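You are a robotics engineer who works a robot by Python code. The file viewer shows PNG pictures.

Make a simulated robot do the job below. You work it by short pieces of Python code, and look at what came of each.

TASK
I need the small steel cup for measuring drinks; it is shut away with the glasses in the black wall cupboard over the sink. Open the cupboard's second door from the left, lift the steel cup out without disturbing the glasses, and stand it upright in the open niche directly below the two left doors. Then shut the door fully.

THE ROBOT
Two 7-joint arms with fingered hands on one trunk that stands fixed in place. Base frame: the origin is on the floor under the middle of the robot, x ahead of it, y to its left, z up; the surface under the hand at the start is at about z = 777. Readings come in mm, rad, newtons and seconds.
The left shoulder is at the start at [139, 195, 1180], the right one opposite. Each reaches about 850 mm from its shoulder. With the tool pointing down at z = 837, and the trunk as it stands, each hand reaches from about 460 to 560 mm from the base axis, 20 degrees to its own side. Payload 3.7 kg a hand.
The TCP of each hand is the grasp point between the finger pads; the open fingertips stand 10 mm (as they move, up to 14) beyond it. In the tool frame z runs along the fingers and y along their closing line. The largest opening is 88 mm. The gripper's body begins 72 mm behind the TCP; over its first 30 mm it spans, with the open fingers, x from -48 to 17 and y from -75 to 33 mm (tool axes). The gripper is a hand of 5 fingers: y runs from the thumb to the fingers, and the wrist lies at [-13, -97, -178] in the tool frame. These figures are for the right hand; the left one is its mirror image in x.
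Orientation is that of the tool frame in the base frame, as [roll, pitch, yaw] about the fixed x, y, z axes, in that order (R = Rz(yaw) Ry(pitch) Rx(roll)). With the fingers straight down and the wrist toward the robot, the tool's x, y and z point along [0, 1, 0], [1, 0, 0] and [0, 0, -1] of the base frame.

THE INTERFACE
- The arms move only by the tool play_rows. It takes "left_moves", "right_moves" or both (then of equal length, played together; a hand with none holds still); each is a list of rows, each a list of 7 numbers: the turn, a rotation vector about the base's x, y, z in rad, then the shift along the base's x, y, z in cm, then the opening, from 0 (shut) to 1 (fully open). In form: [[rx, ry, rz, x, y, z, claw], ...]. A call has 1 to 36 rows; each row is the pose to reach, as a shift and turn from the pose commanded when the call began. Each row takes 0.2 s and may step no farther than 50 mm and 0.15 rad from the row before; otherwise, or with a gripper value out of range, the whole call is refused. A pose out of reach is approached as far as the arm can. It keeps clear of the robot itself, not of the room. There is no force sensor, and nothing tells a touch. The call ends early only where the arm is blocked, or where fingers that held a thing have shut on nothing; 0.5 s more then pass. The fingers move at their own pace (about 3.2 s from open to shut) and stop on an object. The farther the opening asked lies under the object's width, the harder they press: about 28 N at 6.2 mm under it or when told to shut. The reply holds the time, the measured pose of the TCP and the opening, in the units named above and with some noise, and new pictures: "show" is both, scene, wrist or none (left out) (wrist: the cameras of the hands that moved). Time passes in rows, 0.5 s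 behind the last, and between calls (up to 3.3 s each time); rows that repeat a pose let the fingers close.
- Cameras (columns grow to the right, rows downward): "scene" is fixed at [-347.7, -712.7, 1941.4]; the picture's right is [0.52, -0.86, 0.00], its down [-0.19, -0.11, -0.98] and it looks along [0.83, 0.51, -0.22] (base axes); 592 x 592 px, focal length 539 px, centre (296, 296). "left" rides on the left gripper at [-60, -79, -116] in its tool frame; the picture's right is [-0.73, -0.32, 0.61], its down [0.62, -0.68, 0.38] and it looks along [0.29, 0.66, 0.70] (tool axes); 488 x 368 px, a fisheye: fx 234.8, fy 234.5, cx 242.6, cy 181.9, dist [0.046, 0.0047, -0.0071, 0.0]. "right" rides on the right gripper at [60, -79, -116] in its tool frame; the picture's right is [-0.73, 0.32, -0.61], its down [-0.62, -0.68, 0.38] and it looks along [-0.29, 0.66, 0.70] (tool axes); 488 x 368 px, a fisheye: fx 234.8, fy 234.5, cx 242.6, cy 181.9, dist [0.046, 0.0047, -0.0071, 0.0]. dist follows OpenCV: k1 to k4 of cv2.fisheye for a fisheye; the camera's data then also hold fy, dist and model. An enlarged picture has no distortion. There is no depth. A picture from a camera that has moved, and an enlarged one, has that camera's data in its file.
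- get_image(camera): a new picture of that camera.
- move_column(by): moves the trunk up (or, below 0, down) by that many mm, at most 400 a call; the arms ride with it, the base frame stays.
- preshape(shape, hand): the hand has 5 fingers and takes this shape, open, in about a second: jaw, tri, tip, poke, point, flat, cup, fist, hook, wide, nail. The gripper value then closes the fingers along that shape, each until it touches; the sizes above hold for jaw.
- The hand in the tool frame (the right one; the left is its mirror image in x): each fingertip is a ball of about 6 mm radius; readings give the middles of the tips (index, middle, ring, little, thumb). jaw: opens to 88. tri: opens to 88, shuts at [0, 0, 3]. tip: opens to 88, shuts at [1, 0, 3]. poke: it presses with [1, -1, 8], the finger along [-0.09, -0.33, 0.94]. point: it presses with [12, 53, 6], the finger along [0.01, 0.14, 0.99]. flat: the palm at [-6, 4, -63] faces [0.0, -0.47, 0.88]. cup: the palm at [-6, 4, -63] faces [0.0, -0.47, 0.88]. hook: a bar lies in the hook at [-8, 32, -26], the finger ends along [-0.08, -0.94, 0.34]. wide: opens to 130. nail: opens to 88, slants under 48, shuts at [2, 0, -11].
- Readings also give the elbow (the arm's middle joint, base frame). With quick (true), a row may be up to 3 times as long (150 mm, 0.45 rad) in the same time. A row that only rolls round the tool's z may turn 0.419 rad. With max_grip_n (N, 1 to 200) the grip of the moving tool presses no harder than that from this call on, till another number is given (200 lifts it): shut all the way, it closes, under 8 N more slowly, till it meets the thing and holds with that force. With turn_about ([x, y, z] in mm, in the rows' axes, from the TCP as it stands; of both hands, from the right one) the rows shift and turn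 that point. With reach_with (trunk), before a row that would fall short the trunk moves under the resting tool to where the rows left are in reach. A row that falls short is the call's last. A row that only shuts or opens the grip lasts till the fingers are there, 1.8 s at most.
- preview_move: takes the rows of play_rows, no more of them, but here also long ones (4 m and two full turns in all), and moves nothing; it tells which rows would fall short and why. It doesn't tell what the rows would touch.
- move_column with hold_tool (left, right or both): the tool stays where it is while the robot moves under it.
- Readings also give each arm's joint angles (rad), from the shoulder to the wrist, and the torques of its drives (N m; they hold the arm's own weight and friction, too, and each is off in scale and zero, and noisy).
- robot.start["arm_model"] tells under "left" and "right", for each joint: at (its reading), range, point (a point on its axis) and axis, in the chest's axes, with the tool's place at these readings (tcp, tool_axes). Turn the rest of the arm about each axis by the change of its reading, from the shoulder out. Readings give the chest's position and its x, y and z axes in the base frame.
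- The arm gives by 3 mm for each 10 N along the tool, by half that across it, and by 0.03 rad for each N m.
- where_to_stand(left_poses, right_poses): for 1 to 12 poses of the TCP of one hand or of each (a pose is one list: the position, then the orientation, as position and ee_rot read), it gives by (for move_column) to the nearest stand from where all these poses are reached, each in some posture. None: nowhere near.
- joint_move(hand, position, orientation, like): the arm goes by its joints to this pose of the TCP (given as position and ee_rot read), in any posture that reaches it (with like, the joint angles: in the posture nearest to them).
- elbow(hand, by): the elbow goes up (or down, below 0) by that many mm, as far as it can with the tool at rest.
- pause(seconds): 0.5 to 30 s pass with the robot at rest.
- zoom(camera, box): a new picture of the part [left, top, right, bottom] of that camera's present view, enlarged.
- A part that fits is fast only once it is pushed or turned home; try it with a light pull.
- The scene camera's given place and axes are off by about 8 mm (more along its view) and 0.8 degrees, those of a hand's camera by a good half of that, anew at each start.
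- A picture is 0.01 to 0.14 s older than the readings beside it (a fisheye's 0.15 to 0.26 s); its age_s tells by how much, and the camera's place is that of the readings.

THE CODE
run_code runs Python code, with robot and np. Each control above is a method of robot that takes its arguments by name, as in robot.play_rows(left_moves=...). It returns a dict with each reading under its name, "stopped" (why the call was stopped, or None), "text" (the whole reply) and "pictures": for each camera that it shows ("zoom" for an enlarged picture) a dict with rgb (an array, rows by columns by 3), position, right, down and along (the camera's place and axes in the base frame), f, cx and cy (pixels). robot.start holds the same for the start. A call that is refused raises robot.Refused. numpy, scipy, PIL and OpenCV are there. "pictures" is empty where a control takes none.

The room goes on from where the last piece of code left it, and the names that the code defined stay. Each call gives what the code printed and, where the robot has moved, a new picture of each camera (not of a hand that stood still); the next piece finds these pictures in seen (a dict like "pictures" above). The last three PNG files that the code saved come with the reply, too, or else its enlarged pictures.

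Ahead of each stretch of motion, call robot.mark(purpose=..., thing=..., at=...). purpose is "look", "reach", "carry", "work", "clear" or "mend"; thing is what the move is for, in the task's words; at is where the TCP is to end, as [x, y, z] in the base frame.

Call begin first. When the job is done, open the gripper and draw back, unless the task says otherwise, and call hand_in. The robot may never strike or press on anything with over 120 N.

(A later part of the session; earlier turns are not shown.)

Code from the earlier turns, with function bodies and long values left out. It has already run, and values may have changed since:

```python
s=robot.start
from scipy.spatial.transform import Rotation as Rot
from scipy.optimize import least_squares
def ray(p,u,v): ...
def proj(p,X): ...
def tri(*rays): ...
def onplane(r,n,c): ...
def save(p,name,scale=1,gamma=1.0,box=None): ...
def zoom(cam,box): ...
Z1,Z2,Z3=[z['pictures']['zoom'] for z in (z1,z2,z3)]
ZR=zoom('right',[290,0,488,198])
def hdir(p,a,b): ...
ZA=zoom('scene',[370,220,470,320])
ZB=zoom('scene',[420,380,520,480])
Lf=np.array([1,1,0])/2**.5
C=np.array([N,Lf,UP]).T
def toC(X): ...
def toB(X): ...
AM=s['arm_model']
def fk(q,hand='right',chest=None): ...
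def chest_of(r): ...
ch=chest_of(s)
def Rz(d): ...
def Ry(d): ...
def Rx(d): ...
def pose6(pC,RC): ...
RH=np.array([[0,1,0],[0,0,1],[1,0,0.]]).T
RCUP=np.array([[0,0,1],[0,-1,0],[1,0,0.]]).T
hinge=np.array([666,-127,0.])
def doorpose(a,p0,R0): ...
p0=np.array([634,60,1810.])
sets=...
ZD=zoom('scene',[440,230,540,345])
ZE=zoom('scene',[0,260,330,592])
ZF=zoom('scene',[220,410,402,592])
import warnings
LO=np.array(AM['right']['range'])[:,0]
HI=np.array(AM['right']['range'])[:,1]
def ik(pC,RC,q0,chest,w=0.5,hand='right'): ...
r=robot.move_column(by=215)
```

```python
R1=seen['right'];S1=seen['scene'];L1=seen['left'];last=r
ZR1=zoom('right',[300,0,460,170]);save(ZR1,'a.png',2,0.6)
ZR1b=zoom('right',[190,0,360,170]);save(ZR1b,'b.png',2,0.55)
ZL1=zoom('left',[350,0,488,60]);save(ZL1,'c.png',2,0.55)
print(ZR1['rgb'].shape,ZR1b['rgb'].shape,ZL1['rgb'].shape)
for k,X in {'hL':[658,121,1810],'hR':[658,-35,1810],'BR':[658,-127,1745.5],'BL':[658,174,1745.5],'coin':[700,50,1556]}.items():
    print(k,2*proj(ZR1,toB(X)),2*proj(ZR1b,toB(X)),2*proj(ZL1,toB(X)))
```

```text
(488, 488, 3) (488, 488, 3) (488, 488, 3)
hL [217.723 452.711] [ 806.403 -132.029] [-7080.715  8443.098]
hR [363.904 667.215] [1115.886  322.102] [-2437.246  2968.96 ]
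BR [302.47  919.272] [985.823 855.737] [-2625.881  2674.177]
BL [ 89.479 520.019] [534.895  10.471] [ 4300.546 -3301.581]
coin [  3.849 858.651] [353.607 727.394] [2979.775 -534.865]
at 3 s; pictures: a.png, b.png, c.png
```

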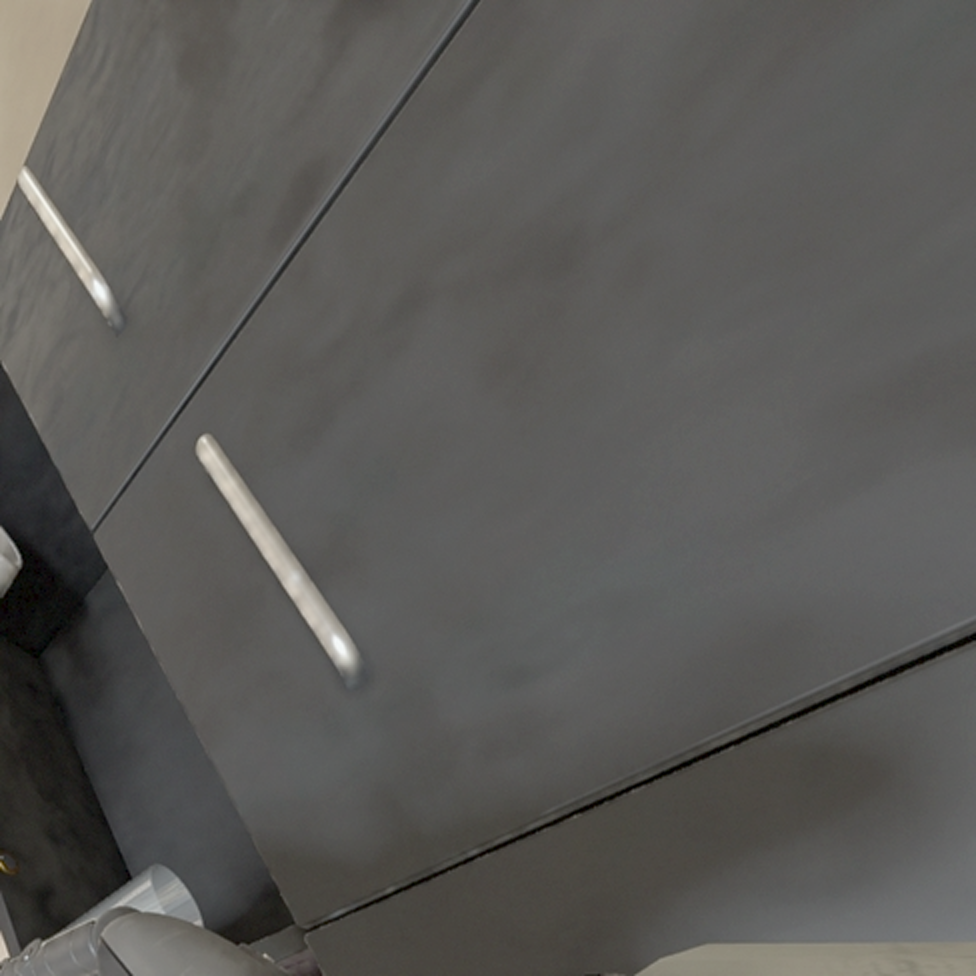

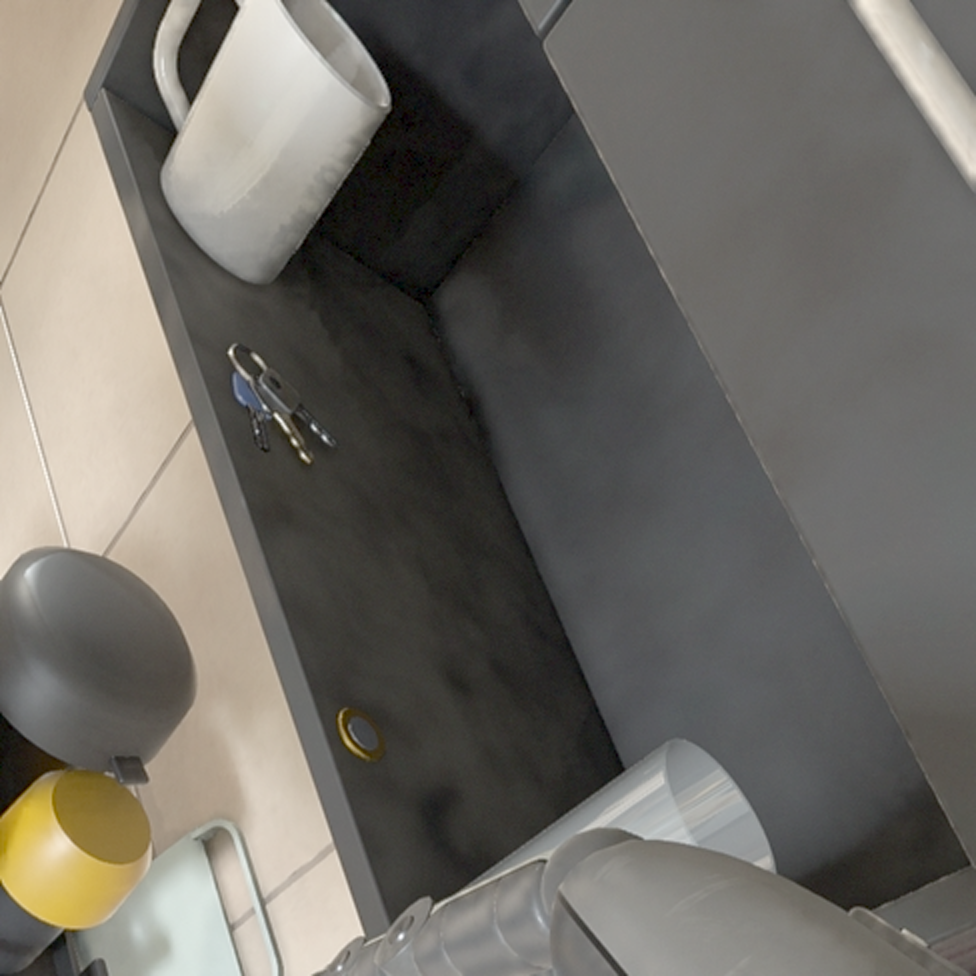

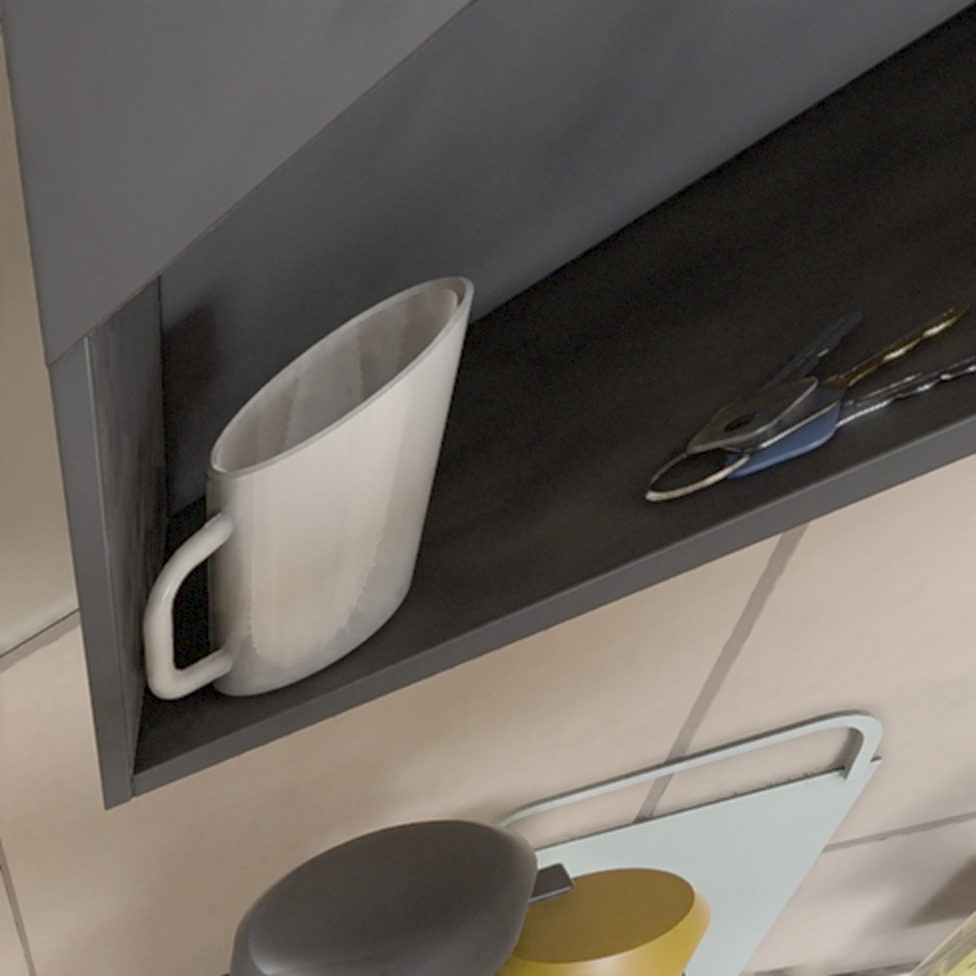

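```python
def adj(p,e):
    Rc=np.array([p['right'],p['down'],p['along']]).T
    Rn=Rc@Rot.from_rotvec(e[3:6]).as_matrix()
    q={k:v for k,v in p.items()};q['position']=p['position']+Rc@e[:3]
    q['right'],q['down'],q['along']=Rn.T
    return q
G0=dict(psi=0,nf=675,nd=658,nb=930,l0=174,W=302,zf=1555,zb=1745,zt=2208,zh=1810,hl=53,hr=209,lL=452,lR=-122,cn=700,cl=50,k1n=765,k1l=257,k1z=1558,k2n=736,k2l=229,k2z=1557)
def model(g):
    P={'d1BL':[g['nd'],g['l0']+g['W'],g['zb']],'d2BL':[g['nd'],g['l0'],g['zb']],'d3BL':[g['nd'],g['l0']-g['W'],g['zb']],
    'd1TL':[g['nd'],g['l0']+g['W'],g['zt']],'d2TL':[g['nd'],g['l0'],g['zt']],
    'LF':[g['nf'],g['lL'],g['zf']],'LB':[g['nb'],g['lL'],g['zf']],'RF':[g['nf'],g['lR'],g['zf']],'coin':[g['cn'],g['cl'],g['zf']+2],
    'k1':[g['k1n'],g['k1l'],g['k1z']],'k2':[g['k2n'],g['k2l'],g['k2z']]}
    for i in (1,2,3):
        P[f'h{i}L']=[g['nd'],g['l0']+(2-i)*g['W']-g['hl'],g['zh']];P[f'h{i}R']=[g['nd'],g['l0']+(2-i)*g['W']-g['hr'],g['zh']]
    c=np.array([658,43,0.])
    return {k:toB(c+Rz(g['psi'])@(np.array(v)-c)) for k,v in P.items()}
OBS=[('scene',0,Z1,1,{'LF':(97,462),'LB':(388,438),'d1BL':(75,232),'h1L':(97,161),'h1R':(171,184),'k1':(306,532),'k2':(286,548)}),
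('scene',0,Z2,1,{'coin':(118,445),'h3L':(338,108)}),('scene',0,Z3,1,{'d1TL':(77,106),'d2TL':(191,28)}),
('scene',0,ZA,1.5,{'d2BL':(136,553),'h2L':(254,282),'h2R':(645,406)}),('scene',0,ZB,1.5,{'RF':(476,632),'coin':(104,178)}),('scene',0,ZD,1.5,{'d3BL':(340,735),'h3L':(577,434)}),
('right',0,ZR,2,{'LF':(75,260),'coin':(286,606),'LB':(224,455),'RF':(408,828)}),
('right',1,ZR1,2,{'d2BL':(93,533),'d3BL':(305,932),'h2R':(354,677),'h1R':(116,324),'LB':(40,657)}),
('right',1,ZR1b,2,{'LF':(103,89),'LB':(427,299),'coin':(361,734),'d2BL':(543,39),'k1':(335,445),'k2':(311,464)}),
('left',1,ZL1,2,{'LF':(134,775),'d1BL':(48,366),'k1':(862,314)})]
def BA(OBS,G0):
    keys=list(G0);cams=['scene','right','left'];poses=sorted({(c,i) for c,i,*_ in OBS if c!='scene'})
    sig={'scene':np.r_[5,5,10,[.009]*3],'right':np.r_[3,3,5,[.005]*3],'left':np.r_[3,3,5,[.005]*3]};sp=np.r_[[.6]*3,[.0015]*3]
    def un(x):
        g=dict(zip(keys,x));o=len(keys)
        E={c:x[o+6*i:o+6*i+6]*sig[c] for i,c in enumerate(cams)};o+=18
        F={c:x[o+6*i:o+6*i+6]*sp for i,c in enumerate(poses)}
        return g,E,F
    def f(x):
        g,E,F=un(x);P=model(g);res=[]
        for c,i,p,sc,ob in OBS:
            q=adj(p,E[c]+F.get((c,i),0))
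            for k,uv in ob.items(): res+=list((proj(q,P[k])-np.array(uv)/sc)/1.2)
        return np.r_[res,x[len(keys):],(g['nf']-g['nd']-17)/3]
    x0=np.r_[[G0[k] for k in keys],np.zeros(18+6*len(poses))]
    r=least_squares(f,x0,loss='soft_l1',f_scale=2);g,E,F=un(r.x)
    sd=np.sqrt(np.diag(np.linalg.pinv(r.jac.T@r.jac)))
    print({k:(round(float(g[k]),1),round(float(sd[i]),1)) for i,k in enumerate(keys)});print(E,'rms',np.sqrt(np.mean(r.fun**2)),'max',np.abs(r.fun).max())
    return g,E,F
G,E,F=BA(OBS,G0)
```

```text
{'psi': (-0.5, 0.3), 'nf': (673.3, 3.8), 'nd': (656.4, 3.8), 'nb': (935.1, 4.9), 'l0': (166.1, 3.0), 'W': (301.8, 1.8), 'zf': (1555.9, 3.3), 'zb': (1743.7, 3.0), 'zt': (2195.3, 3.7), 'zh': (1806.6, 2.9), 'hl': (55.9, 0.8), 'hr': (205.2, 1.4), 'lL': (454.0, 4.0), 'lR': (-124.0, 3.1), 'cn': (697.5, 3.9), 'cl': (46.7, 3.1), 'k1n': (752.2, 4.0), 'k1l': (232.4, 3.8), 'k1z': (1562.5, 3.3), 'k2n': (726.1, 4.8), 'k2l': (208.5, 5.5), 'k2z': (1561.7, 4.0)}
{'scene': array([ 0.646,  2.862, 17.109,  0.001,  0.004,  0.006]), 'right': array([ 1.46 ,  0.873, -5.067, -0.003, -0.013,  0.003]), 'left': array([-0.422,  0.479,  2.046, -0.002,  0.   , -0.001])} rms 0.8247289011313996 max 3.9401279877727546
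at 3 s; pictures: none, as the robot has not moved
```

```python
from scipy.interpolate import CubicSpline,PchipInterpolator
from scipy.spatial.transform import Slerp,RotationSpline
def meas(r,h='right'):return toC(r[h+'_position']),C.T@Rot.from_euler('xyz',r[h+'_ee_rot']).as_matrix()
def ang(Ra,Rb):return Rot.from_matrix(Ra@Rb.T).magnitude()
def resample(fn,vmax=35,wmax=0.125,ease=(2,3)):
    ts=np.linspace(0,1,400);P=[fn(t) for t in ts]
    d=np.r_[0,np.cumsum([max(np.linalg.norm(b[0]-a[0])/vmax,ang(a[1],b[1])/wmax,1e-9) for a,b in zip(P,P[1:])])]
    for n in range(1,200):
        w=np.array([min(1,(i+1)/(ease[0]+1),(n-i)/(ease[1]+1)) for i in range(n)])
        if w.sum()>=d[-1]:break
    return [fn(float(np.interp(c,d,ts))) for c in np.cumsum(w)/w.sum()*d[-1]]
def spline(W):
    u=np.r_[0,np.cumsum([np.hypot(np.linalg.norm(np.array(b[0])-a[0]),150*ang(a[1],b[1])) for a,b in zip(W,W[1:])])];u/=u[-1]
    ps=PchipInterpolator(u,np.array([w[0] for w in W],float));gs=PchipInterpolator(u,[w[2] for w in W])
    Rm=W[len(W)//2][1];rs=PchipInterpolator(u,np.array([Rot.from_matrix(w[1]@Rm.T).as_rotvec() for w in W]))
    return lambda t:(ps(t),Rot.from_rotvec(rs(t)).as_matrix()@Rm,float(np.clip(gs(t),0,1)))
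def torows(path,base):
    return [[float(v) for v in np.r_[C@Rot.from_matrix(R@base[1].T).as_rotvec(),toB(p-base[0])/10,g]] for p,R,g in path]
def simarm(path,q,chest,pr=True):
    out=[]
    for p,R,g in path:
        q,e=ik(p,R,np.array(q),chest);P=fk(q,'right',chest)[2];out.append((q,np.array([toC(x) for x in P])))
        if pr:print(p.round(0),q.round(2),'err',round(e,1),'elbow',toC(P[3]).round(0),'wrist',toC(P[5]).round(0))
    return out
cmd=meas(last);CH=chest_of(last)
pre=np.array([585,60,1807.])
Rmid=Slerp([0,1],Rot.from_matrix([cmd[1],RH]))
W=[(cmd[0],cmd[1],1),(np.array([505,-40,1750.]),Rmid(.55).as_matrix(),.72),(pre,RH,.5)]
path=resample(spline(W))
sim=simarm(path,last['right_joint angles'],CH)
print(robot.preview_move(right_moves=torows(path,cmd))['text'])
hinge=np.array([664,-133,0.]);p0=np.array([634,60,1807.])
arc=[(*doorpose(a,p0,RH),0) for a in range(0,101,8)]
simarm(arc,sim[-1][0],CH)
pv=robot.preview_move(right_moves=torows(path+arc,cmd));print(pv['text'],pv.keys())
```

```text
[ 481. -158. 1680.] [ 0.55  2.19  0.42  1.37  2.14 -1.88  0.07] err 0.0 elbow [ 302. -345. 1587.] wrist [ 414. -238. 1854.]
[ 481. -148. 1686.] [ 0.57  2.2   0.43  1.42  2.1  -1.82  0.11] err 0.0 elbow [ 299. -347. 1586.] wrist [ 400. -230. 1853.]
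[ 482. -132. 1695.] [ 0.59  2.2   0.44  1.49  2.05 -1.73  0.18] err 0.0 elbow [ 295. -350. 1585.] wrist [ 382. -217. 1850.]
[ 485. -117. 1705.] [ 0.61  2.2   0.45  1.57  1.98 -1.63  0.24] err 0.0 elbow [ 292. -352. 1584.] wrist [ 365. -203. 1844.]
[ 488. -101. 1714.] [ 0.62  2.21  0.45  1.64  1.91 -1.54  0.32] err 0.0 elbow [ 289. -354. 1584.] wrist [ 351. -188. 1837.]
[ 491.  -86. 1723.] [ 0.63  2.21  0.46  1.71  1.82 -1.45  0.41] err 0.0 elbow [ 286. -354. 1585.] wrist [ 339. -171. 1827.]
[ 496.  -70. 1732.] [ 0.62  2.22  0.45  1.78  1.71 -1.37  0.5 ] err 0.0 elbow [ 284. -354. 1587.] wrist [ 330. -153. 1817.]
[ 500.  -55. 1741.] [ 0.61  2.24  0.45  1.84  1.6  -1.29  0.61] err 0.0 elbow [ 282. -352. 1591.] wrist [ 324. -133. 1805.]
[ 505.  -40. 1750.] [ 0.59  2.26  0.45  1.9   1.46 -1.23  0.74] err 0.0 elbow [ 280. -348. 1596.] wrist [ 321. -113. 1792.]
[ 512.  -24. 1759.] [ 0.56  2.27  0.44  1.95  1.3  -1.19  0.88] err 0.0 elbow [ 280. -342. 1604.] wrist [ 321.  -91. 1779.]
[ 521.   -9. 1768.] [ 0.51  2.29  0.45  1.99  1.13 -1.17  1.03] err 0.0 elbow [ 283. -332. 1613.] wrist [ 326.  -67. 1766.]
[ 532.    7. 1777.] [ 0.43  2.31  0.45  2.01  0.94 -1.18  1.18] err 0.0 elbow [ 289. -319. 1623.] wrist [ 337.  -43. 1752.]
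[ 545.   22. 1786.] [ 0.35  2.34  0.45  2.01  0.75 -1.21  1.32] err 0.0 elbow [ 298. -303. 1633.] wrist [ 352.  -18. 1739.]
[ 560.   37. 1794.] [ 0.25  2.36  0.46  1.99  0.57 -1.25  1.45] err 0.0 elbow [ 309. -283. 1644.] wrist [ 371.    8. 1727.]
[ 572.   49. 1801.] [ 0.17  2.39  0.46  1.96  0.45 -1.3   1.54] err 0.0 elbow [ 317. -265. 1651.] wrist [ 388.   27. 1718.]
[ 581.   56. 1805.] [ 0.12  2.41  0.46  1.94  0.37 -1.33  1.6 ] err 0.0 elbow [ 323. -253. 1656.] wrist [ 401.   41. 1713.]
[ 585.   60. 1807.] [ 0.09  2.42  0.46  1.92  0.34 -1.35  1.63] err 0.0 elbow [ 326. -246. 1658.] wrist [ 407.   47. 1710.]
every row is in reach
right fingertips at the last pose, as now bent (base frame): [[462.0, -369.0, 1857.0], [453.0, -379.0, 1858.0], [441.0, -387.0, 1858.0], [420.0, -385.0, 1856.0], [458.0, -371.0, 1758.0]]
[ 634.   60. 1807.] [ 0.01  2.4   0.43  1.8   0.26 -1.25  1.67] err 0.0 elbow [ 346. -235. 1651.] wrist [ 456.   47. 1710.]
[ 607.   54. 1807.] [ 0.12  2.31  0.44  1.9   0.26 -1.16  1.66] err 0.0 elbow [ 343. -268. 1633.] wrist [ 433.   17. 1710.]
[ 582.   44. 1807.] [ 0.24  2.21  0.43  1.98  0.28 -1.04  1.63] err 0.0 elbow [ 342. -299. 1608.] wrist [ 414.  -17. 1710.]
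[ 558.   31. 1807.] [ 0.37  2.11  0.41  2.03  0.34 -0.92  1.57] err 0.0 elbow [ 345. -325. 1577.] wrist [ 401.  -53. 1710.]
[ 536.   15. 1807.] [ 0.52  2.01  0.36  2.06  0.44 -0.78  1.48] err 0.0 elbow [ 349. -346. 1543.] wrist [ 392.  -90. 1710.]
[ 517.   -4. 1807.] [ 0.72  1.93  0.26  2.07  0.6  -0.63  1.35] err 0.0 elbow [ 350. -361. 1511.] wrist [ 389. -128. 1710.]
[ 500.  -26. 1807.] [ 0.97  1.95  0.03  2.04  0.8  -0.43  1.26] err 0.0 elbow [ 332. -379. 1494.] wrist [ 391. -167. 1710.]
[ 487.  -50. 1807.] [ 1.1   2.12 -0.2   1.99  0.95 -0.12  1.31] err 0.0 elbow [ 280. -400. 1503.] wrist [ 398. -204. 1710.]
[ 477.  -75. 1807.] [ 1.1   2.28 -0.35  1.92  0.95  0.22  1.48] err 0.0 elbow [ 234. -406. 1519.] wrist [ 411. -241. 1710.]
[ 471. -102. 1807.] [ 1.1   2.34 -0.44  1.83  0.9   0.49  1.63] err 0.0 elbow [ 219. -407. 1525.] wrist [ 428. -275. 1710.]
[ 469. -129. 1807.] [ 1.08  2.34 -0.49  1.71  0.86  0.71  1.77] err 0.0 elbow [ 223. -405. 1526.] wrist [ 450. -306. 1710.]
[ 470. -156. 1807.] [ 1.05  2.3  -0.51  1.58  0.83  0.91  1.89] err 0.0 elbow [ 238. -403. 1526.] wrist [ 476. -334. 1710.]
[ 475. -183. 1807.] [ 0.99  2.24 -0.5   1.42  0.81  1.1   2.01] err 0.0 elbow [ 261. -397. 1527.] wrist [ 506. -359. 1710.]
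every row is in reach
right fingertips at the last pose, as now bent (base frame): [[205.0, -460.0, 1857.0], [216.0, -468.0, 1858.0], [225.0, -479.0, 1858.0], [226.0, -500.0, 1856.0], [208.0, -464.0, 1758.0]] dict_keys(['stopped', 'text', 'every row is in reach', 'right fingertips at the last pose, as now bent (base frame)', 'pictures'])
at 3 s; pictures: scene
```

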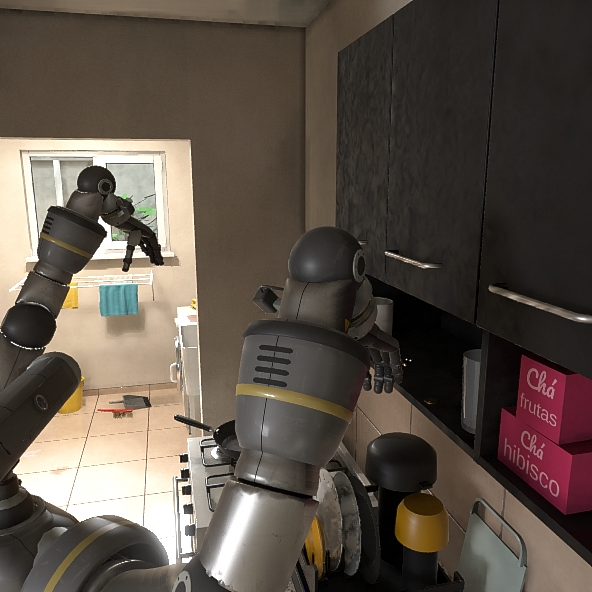

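```python
def play(path,**kw):
    global cmd,last
    r=robot.play_rows(right_moves=torows(path,cmd),**kw);last=r
    m=meas(r);cmd=(path[-1][0].copy(),path[-1][1].copy())
    print('stopped',r['stopped'],'| at',m[0],'err',m[0]-cmd[0],'rot err',Rot.from_matrix(m[1]@cmd[1].T).as_rotvec(),'| grip',r['right_grip_width'],'elbow',toC(r['right_elbow']))
    print('q',r['right_joint angles'],'tau',r['right_joint torques'],'chest',r['chest position'],'t',r['clock']);print('tips',r['right_fingertips'])
    if r['stopped']:print(r['text']);cmd=m
    return r
robot.mark(purpose='reach',thing="handle of the cupboard's second door from the left",at=[float(v) for v in toB(p0)])
r=play(path)
ZS2=zoom('scene',[345,205,455,315]);save(ZS2,'a.png',1.5,0.6)
R2=robot.get_image(camera='right')['pictures']['right'];save(R2,'b.png',2,0.6)
ZR2=zoom('right',[130,60,350,280]);save(ZR2,'c.png',2,0.6)
```

```text
stopped None | at [ 582.939   62.084 1805.8  ] err [-2.061  2.084 -1.2  ] rot err [ 0.     0.001 -0.003] | grip 41.2 elbow [ 347.119 -246.851 1645.1  ]
q [0.04, 2.356, 0.555, 1.929, 0.309, -1.384, 1.55] tau [8.78, 7.96, 4.93, -6.8, -0.36, 0.1, 0.03] chest [31.9, 0.5, 1398.4] t 7.1
tips [[5.2, 27.3, 4.1], [-8.4, 28.2, 2.6], [-22.5, 28.6, 0.4], [-35.8, 29.8, -9.8], [-0.4, -26.4, 1.4]]
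at 7 s; pictures: scene, right, a.png, b.png, c.png
```

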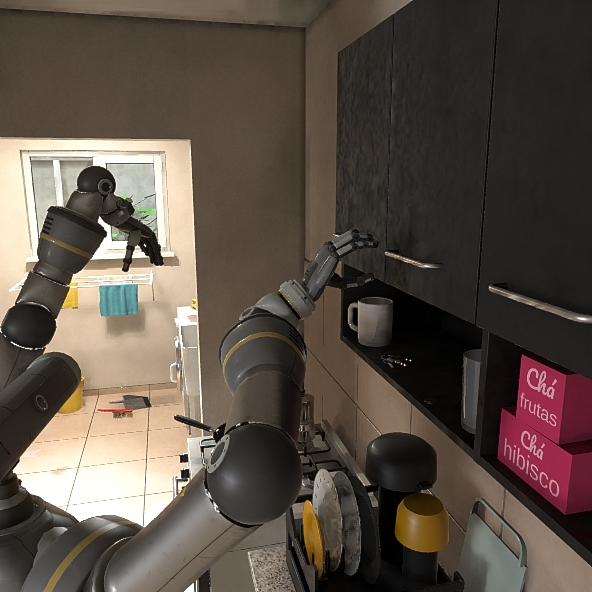

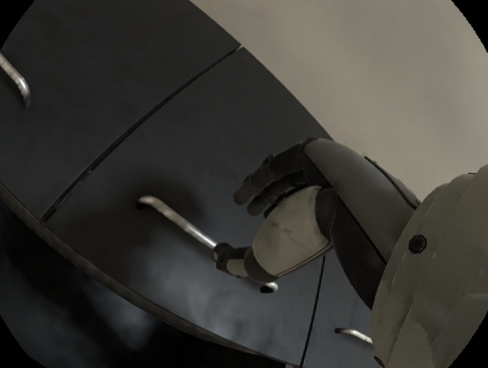

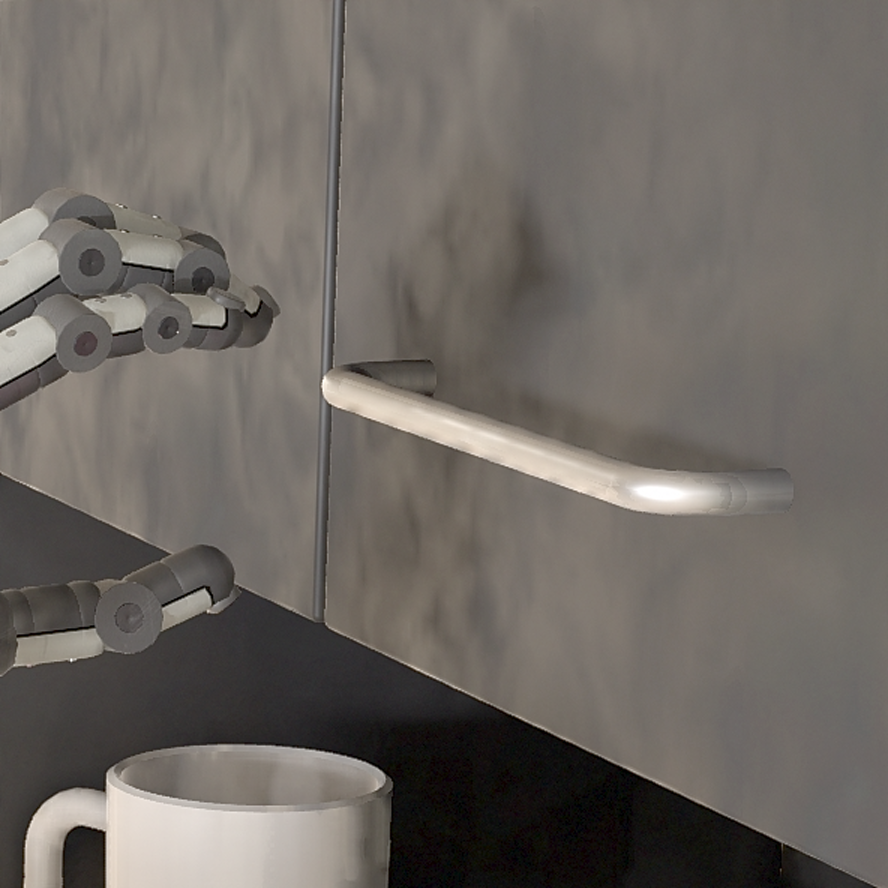

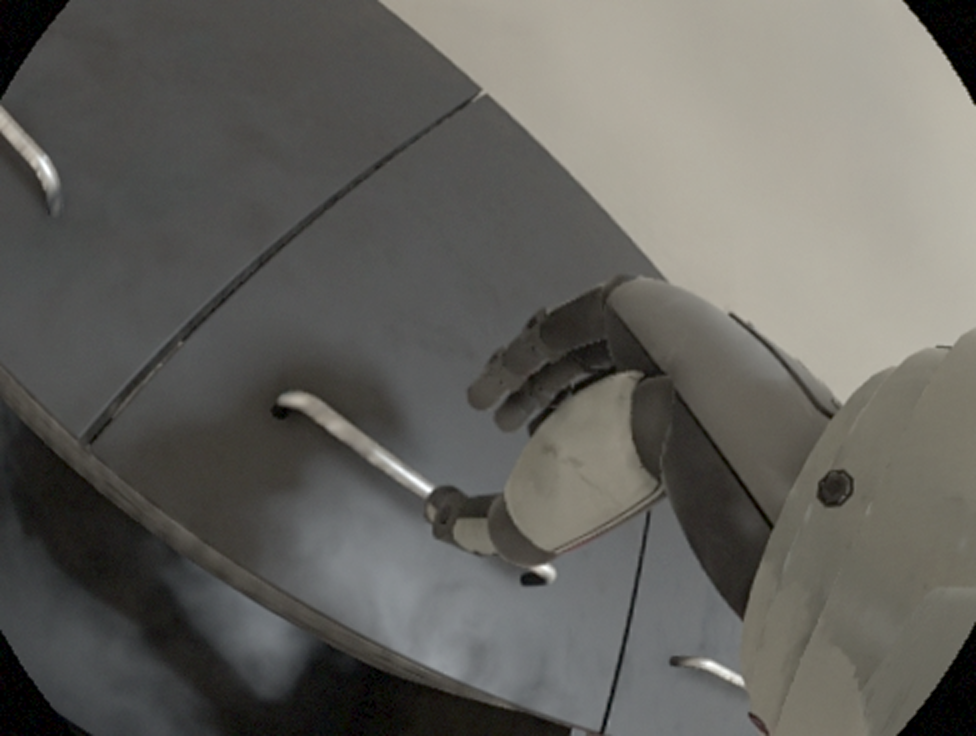

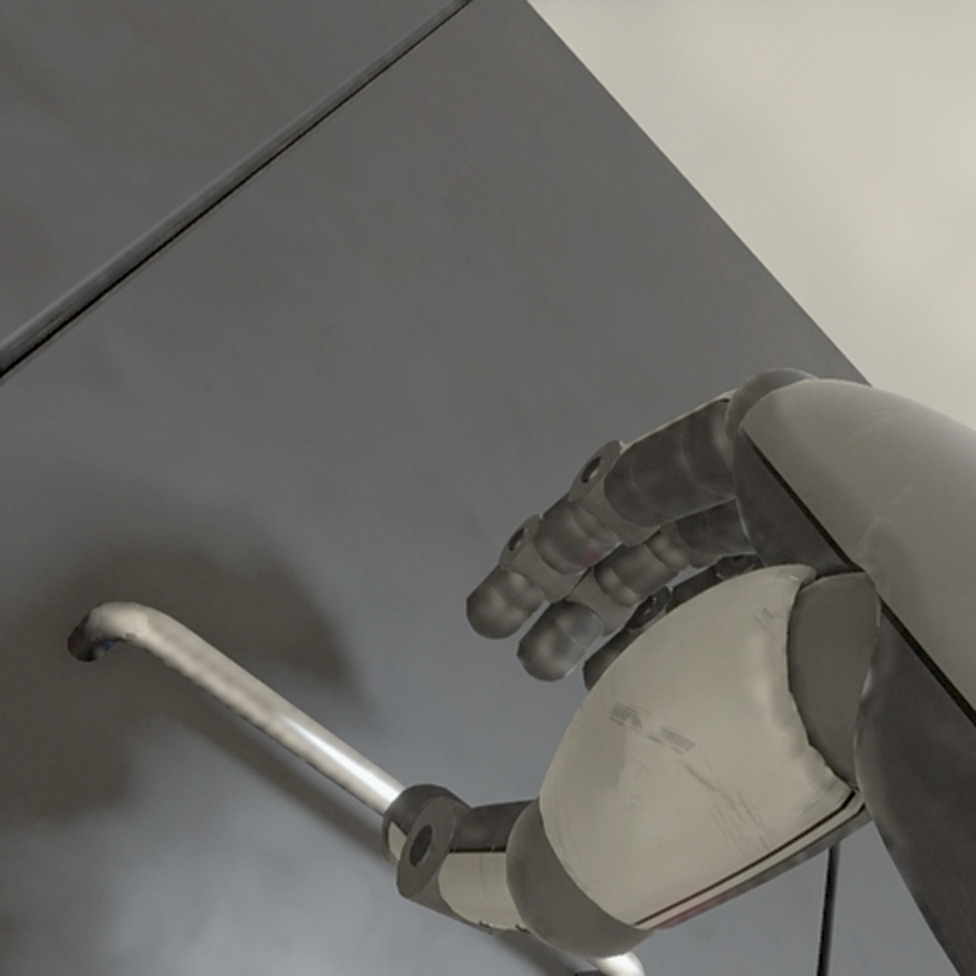

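```python
FIX={}
def tipsB(r):
    R=Rot.from_euler('xyz',r['right_ee_rot']).as_matrix();return np.array(r['right_position'])+np.array(r['right_fingertips'])@R.T
T=tipsB(last);FIX.update(i2=T[0],m2=T[1],r2=T[2],t2=T[4])
_model0=model
def model(g):
    P=_model0(g);P.update(FIX);return P
OBS+=[('right',2,R2,2,{'d2BL':(90,448),'d2TL':(486,94),'h1R':(55,207),'h2R':(529,580),'d3BL':(606,733),'h3L':(675,661)}),
('right',2,ZR2,2,{'h2L':(86,643),'i2':(495,609),'m2':(547,651)}),('scene',0,ZS2,1.5,{'t2':(205,573),'r2':(246,320)})]
G,E,F=BA(OBS,G)
def cam(p,c='right'):return adj(p,E[c])
P=model(G)
for k in ('h2L','h2R','d2BL','d3BL'):print(k,toC(P[k]))
# bar line from two views
def plane(p,a,b):
    o,d1=ray(p,*a);d2=ray(p,*b)[1];n=np.cross(d1,d2);n/=np.linalg.norm(n);return n,n@o
n1,c1=plane(cam(ZA,'scene'),(200/1.5,310/1.5),(430/1.5,391/1.5));n2,c2=plane(cam(ZR2),(180/2,649/2),(385/2,793/2))
for l in (90,60,20):print(toC(np.linalg.solve([n1,n2,Lf],[c1,c2,l])))
ZX=zoom('right',[255,290,345,368]);save(ZX,'a.png',2,0.5)
ZY=zoom('right',[0,170,100,270]);save(ZY,'b.png',2,0.5)
```

```text
{'psi': (-0.3, 0.2), 'nf': (675.4, 0.9), 'nd': (658.4, 0.6), 'nb': (938.0, 2.0), 'l0': (173.4, 1.0), 'W': (304.3, 1.3), 'zf': (1558.5, 1.1), 'zb': (1746.7, 0.5), 'zt': (2200.3, 1.7), 'zh': (1809.8, 0.4), 'hl': (54.4, 0.7), 'hr': (206.9, 1.1), 'lL': (463.2, 2.5), 'lR': (-118.9, 1.2), 'cn': (699.5, 1.1), 'cl': (52.5, 1.4), 'k1n': (755.4, 1.5), 'k1l': (241.3, 2.2), 'k1z': (1564.3, 1.4), 'k2n': (728.5, 2.9), 'k2l': (216.1, 4.8), 'k2z': (1563.9, 2.5)}
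{'scene': array([ 3.751, -0.456, 18.983,  0.001,  0.   ,  0.004]), 'right': array([ 5.265, -3.694, -4.983,  0.   , -0.017, -0.001]), 'left': array([-6.443, -0.058,  5.169, -0.002, -0.003, -0.005])} rms 1.1297794056930592 max 5.420826580550132
h2L [ 658.855  118.977 1809.753]
h2R [ 658.033  -33.557 1809.753]
d2BL [ 659.148  173.358 1746.741]
d3BL [ 657.508 -130.911 1746.741]
[ 632.861   90.    1809.886]
[ 632.272   60.    1809.907]
[ 631.486   20.    1809.935]
at 7 s; pictures: a.png, b.png
```

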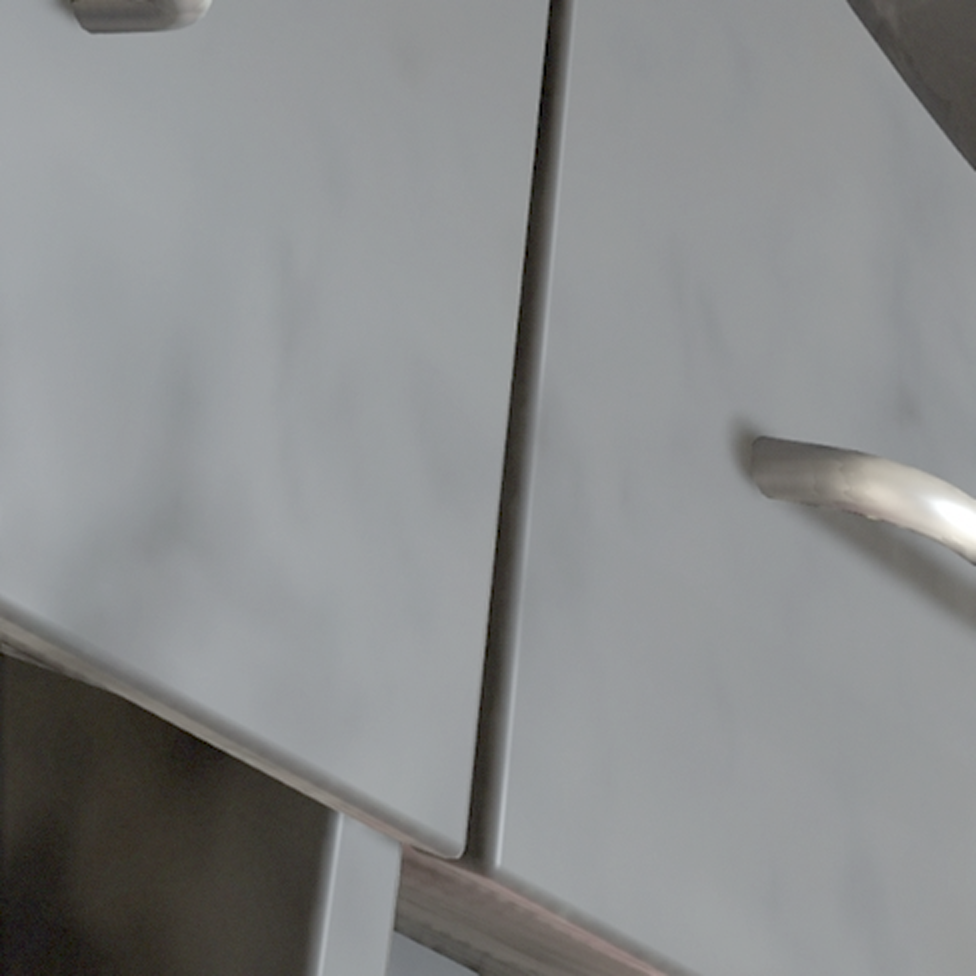

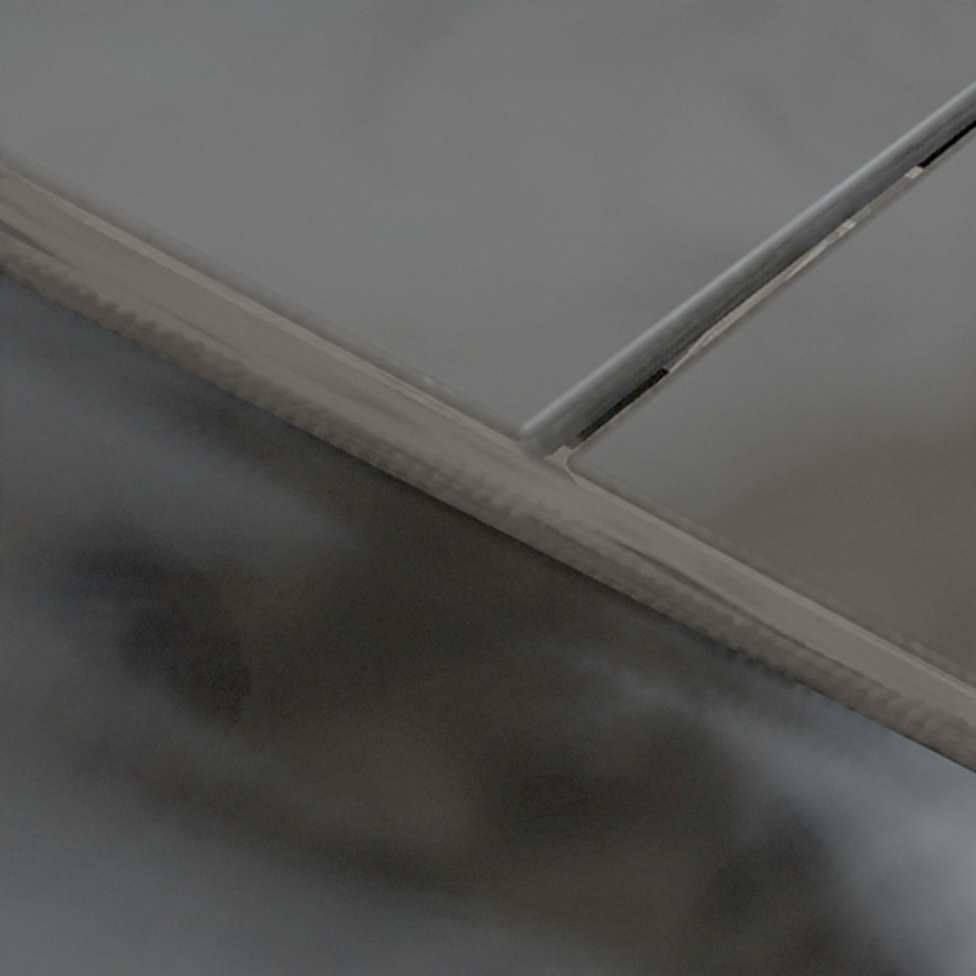

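```python
cmd=(meas(last)[0],RH.copy())
p0=np.array([638,63,1810.])
path=resample(spline([(cmd[0],RH,.5),(p0,RH,.3)]),vmax=18,ease=(1,2))+[(p0,RH,0)]
print(len(path))
robot.mark(purpose='reach',thing="handle of the cupboard's second door from the left",at=[float(v) for v in toB(p0)])
r=play(path)
ZS3=zoom('scene',[355,205,455,305]);save(ZS3,'a.png',1.5,0.6)
ZR3=zoom('right',[130,130,290,290]);save(ZR3,'c.png',2,0.6)
```

```text
6
stopped None | at [ 639.437   61.023 1810.9  ] err [ 1.437 -1.977  0.9  ] rot err [-0.006  0.004 -0.006] | grip 0.1 elbow [ 364.938 -235.537 1639.8  ]
q [-0.052, 2.342, 0.536, 1.766, 0.236, -1.255, 1.58] tau [10.45, 10.83, 6.57, -6.43, -0.6, -0.13, 0.34] chest [33.2, -0.6, 1398.7] t 10.0
tips [[4.3, 1.4, 2.1], [-10.5, 0.6, 0.4], [-22.6, 2.2, 0.2], [-36.1, 4.0, -10.1], [0.7, -4.4, 0.2]]
at 10 s; pictures: scene, right, a.png, c.png
```

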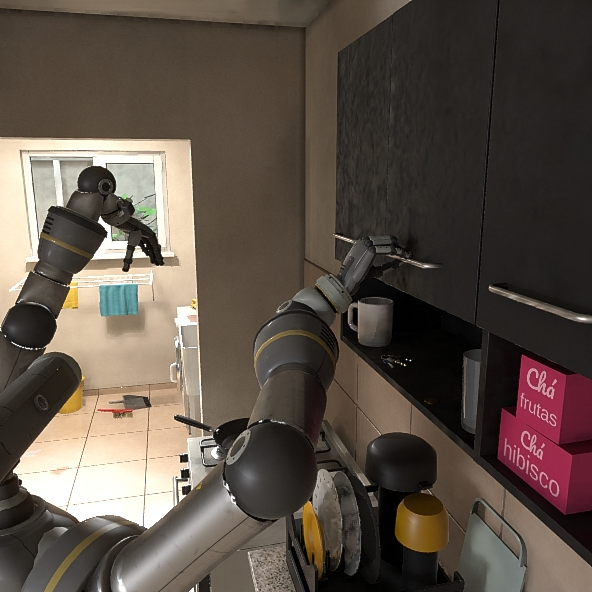

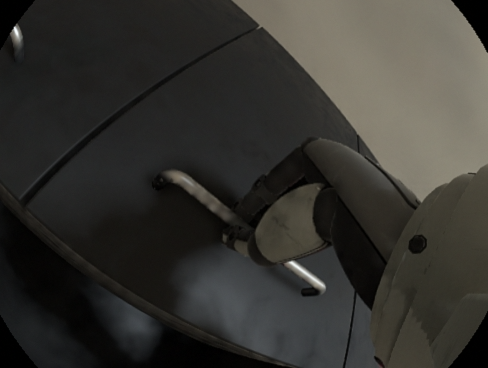

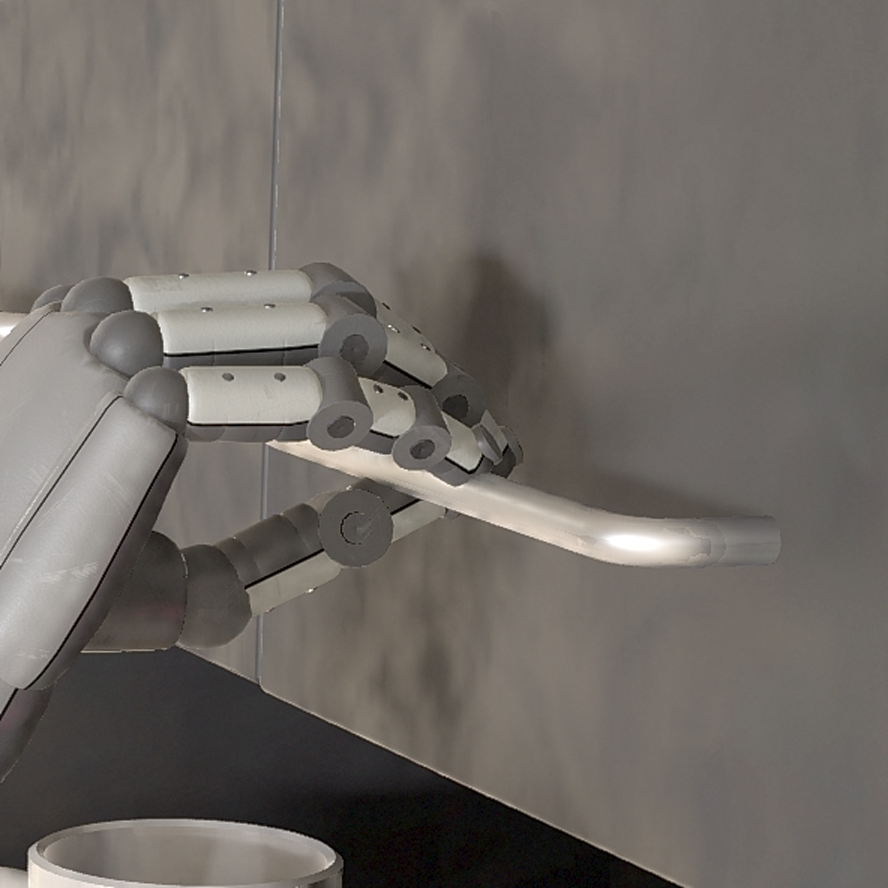

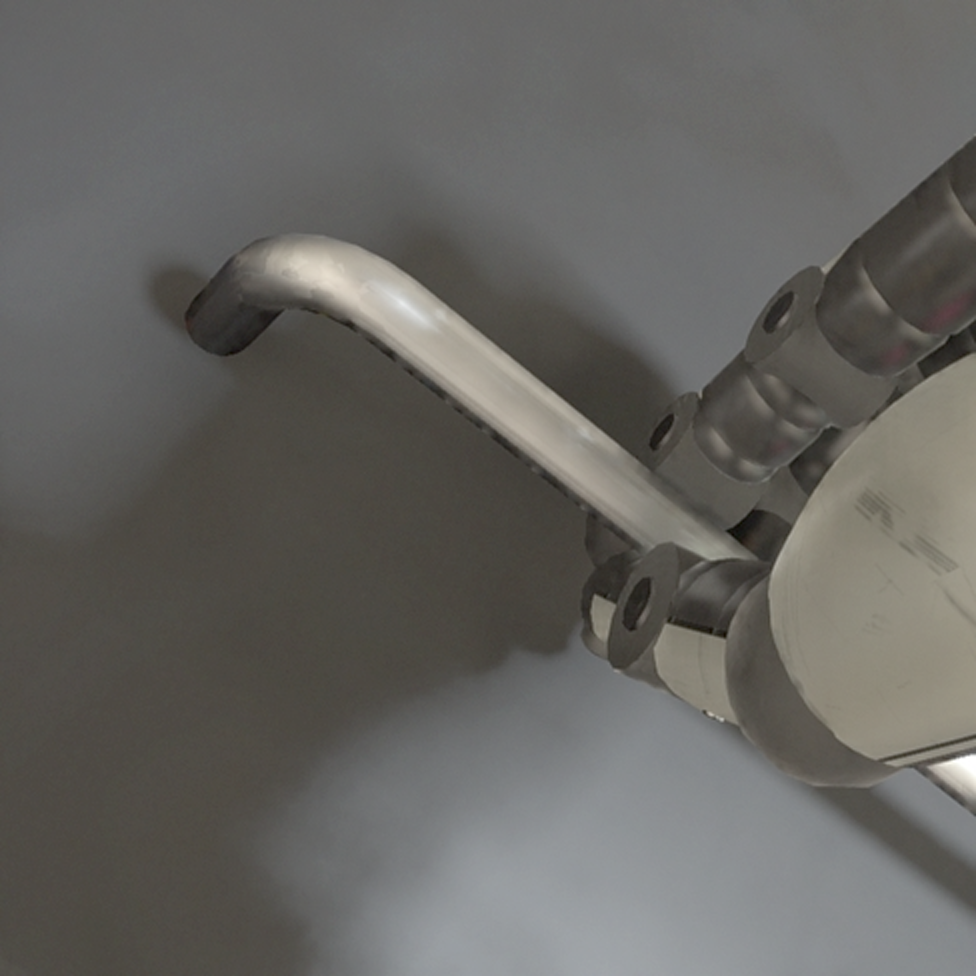

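```python
hinge=np.array([662,-127,0.])
robot.mark(purpose='work',thing="cupboard's second door from the left",at=[float(v) for v in toB(doorpose(90,p0,RH)[0])])
path=[(*doorpose(a,p0,RH),0) for a in (1,3,6,10,14,18,21,23)]
r=play(path)
ZS4=zoom('scene',[290,185,500,345]);save(ZS4,'a.png',1.5,0.6)
ZS4b=zoom('scene',[440,230,540,345]);save(ZS4b,'b.png',1.5,0.55)
ZR4=zoom('right',[130,130,290,290]);save(ZR4,'c.png',2,0.6)
```

```text
stopped None | at [ 567.029   37.689 1812.8  ] err [ 1.36 -0.83  2.8 ] rot err [-0.014 -0.005 -0.005] | grip 0.1 elbow [ 361.544 -314.733 1573.1  ]
q [0.257, 2.072, 0.536, 1.998, 0.333, -0.941, 1.489] tau [7.39, 10.91, 6.73, -8.47, -0.47, -0.11, 0.36] chest [32.8, 0.7, 1398.9] t 12.2
tips [[5.3, 0.5, 2.8], [-9.5, -0.3, 1.6], [-22.6, 2.2, 0.2], [-35.7, 2.8, -9.6], [0.4, -5.6, 2.0]]
at 12 s; pictures: scene, right, a.png, b.png, c.png
```

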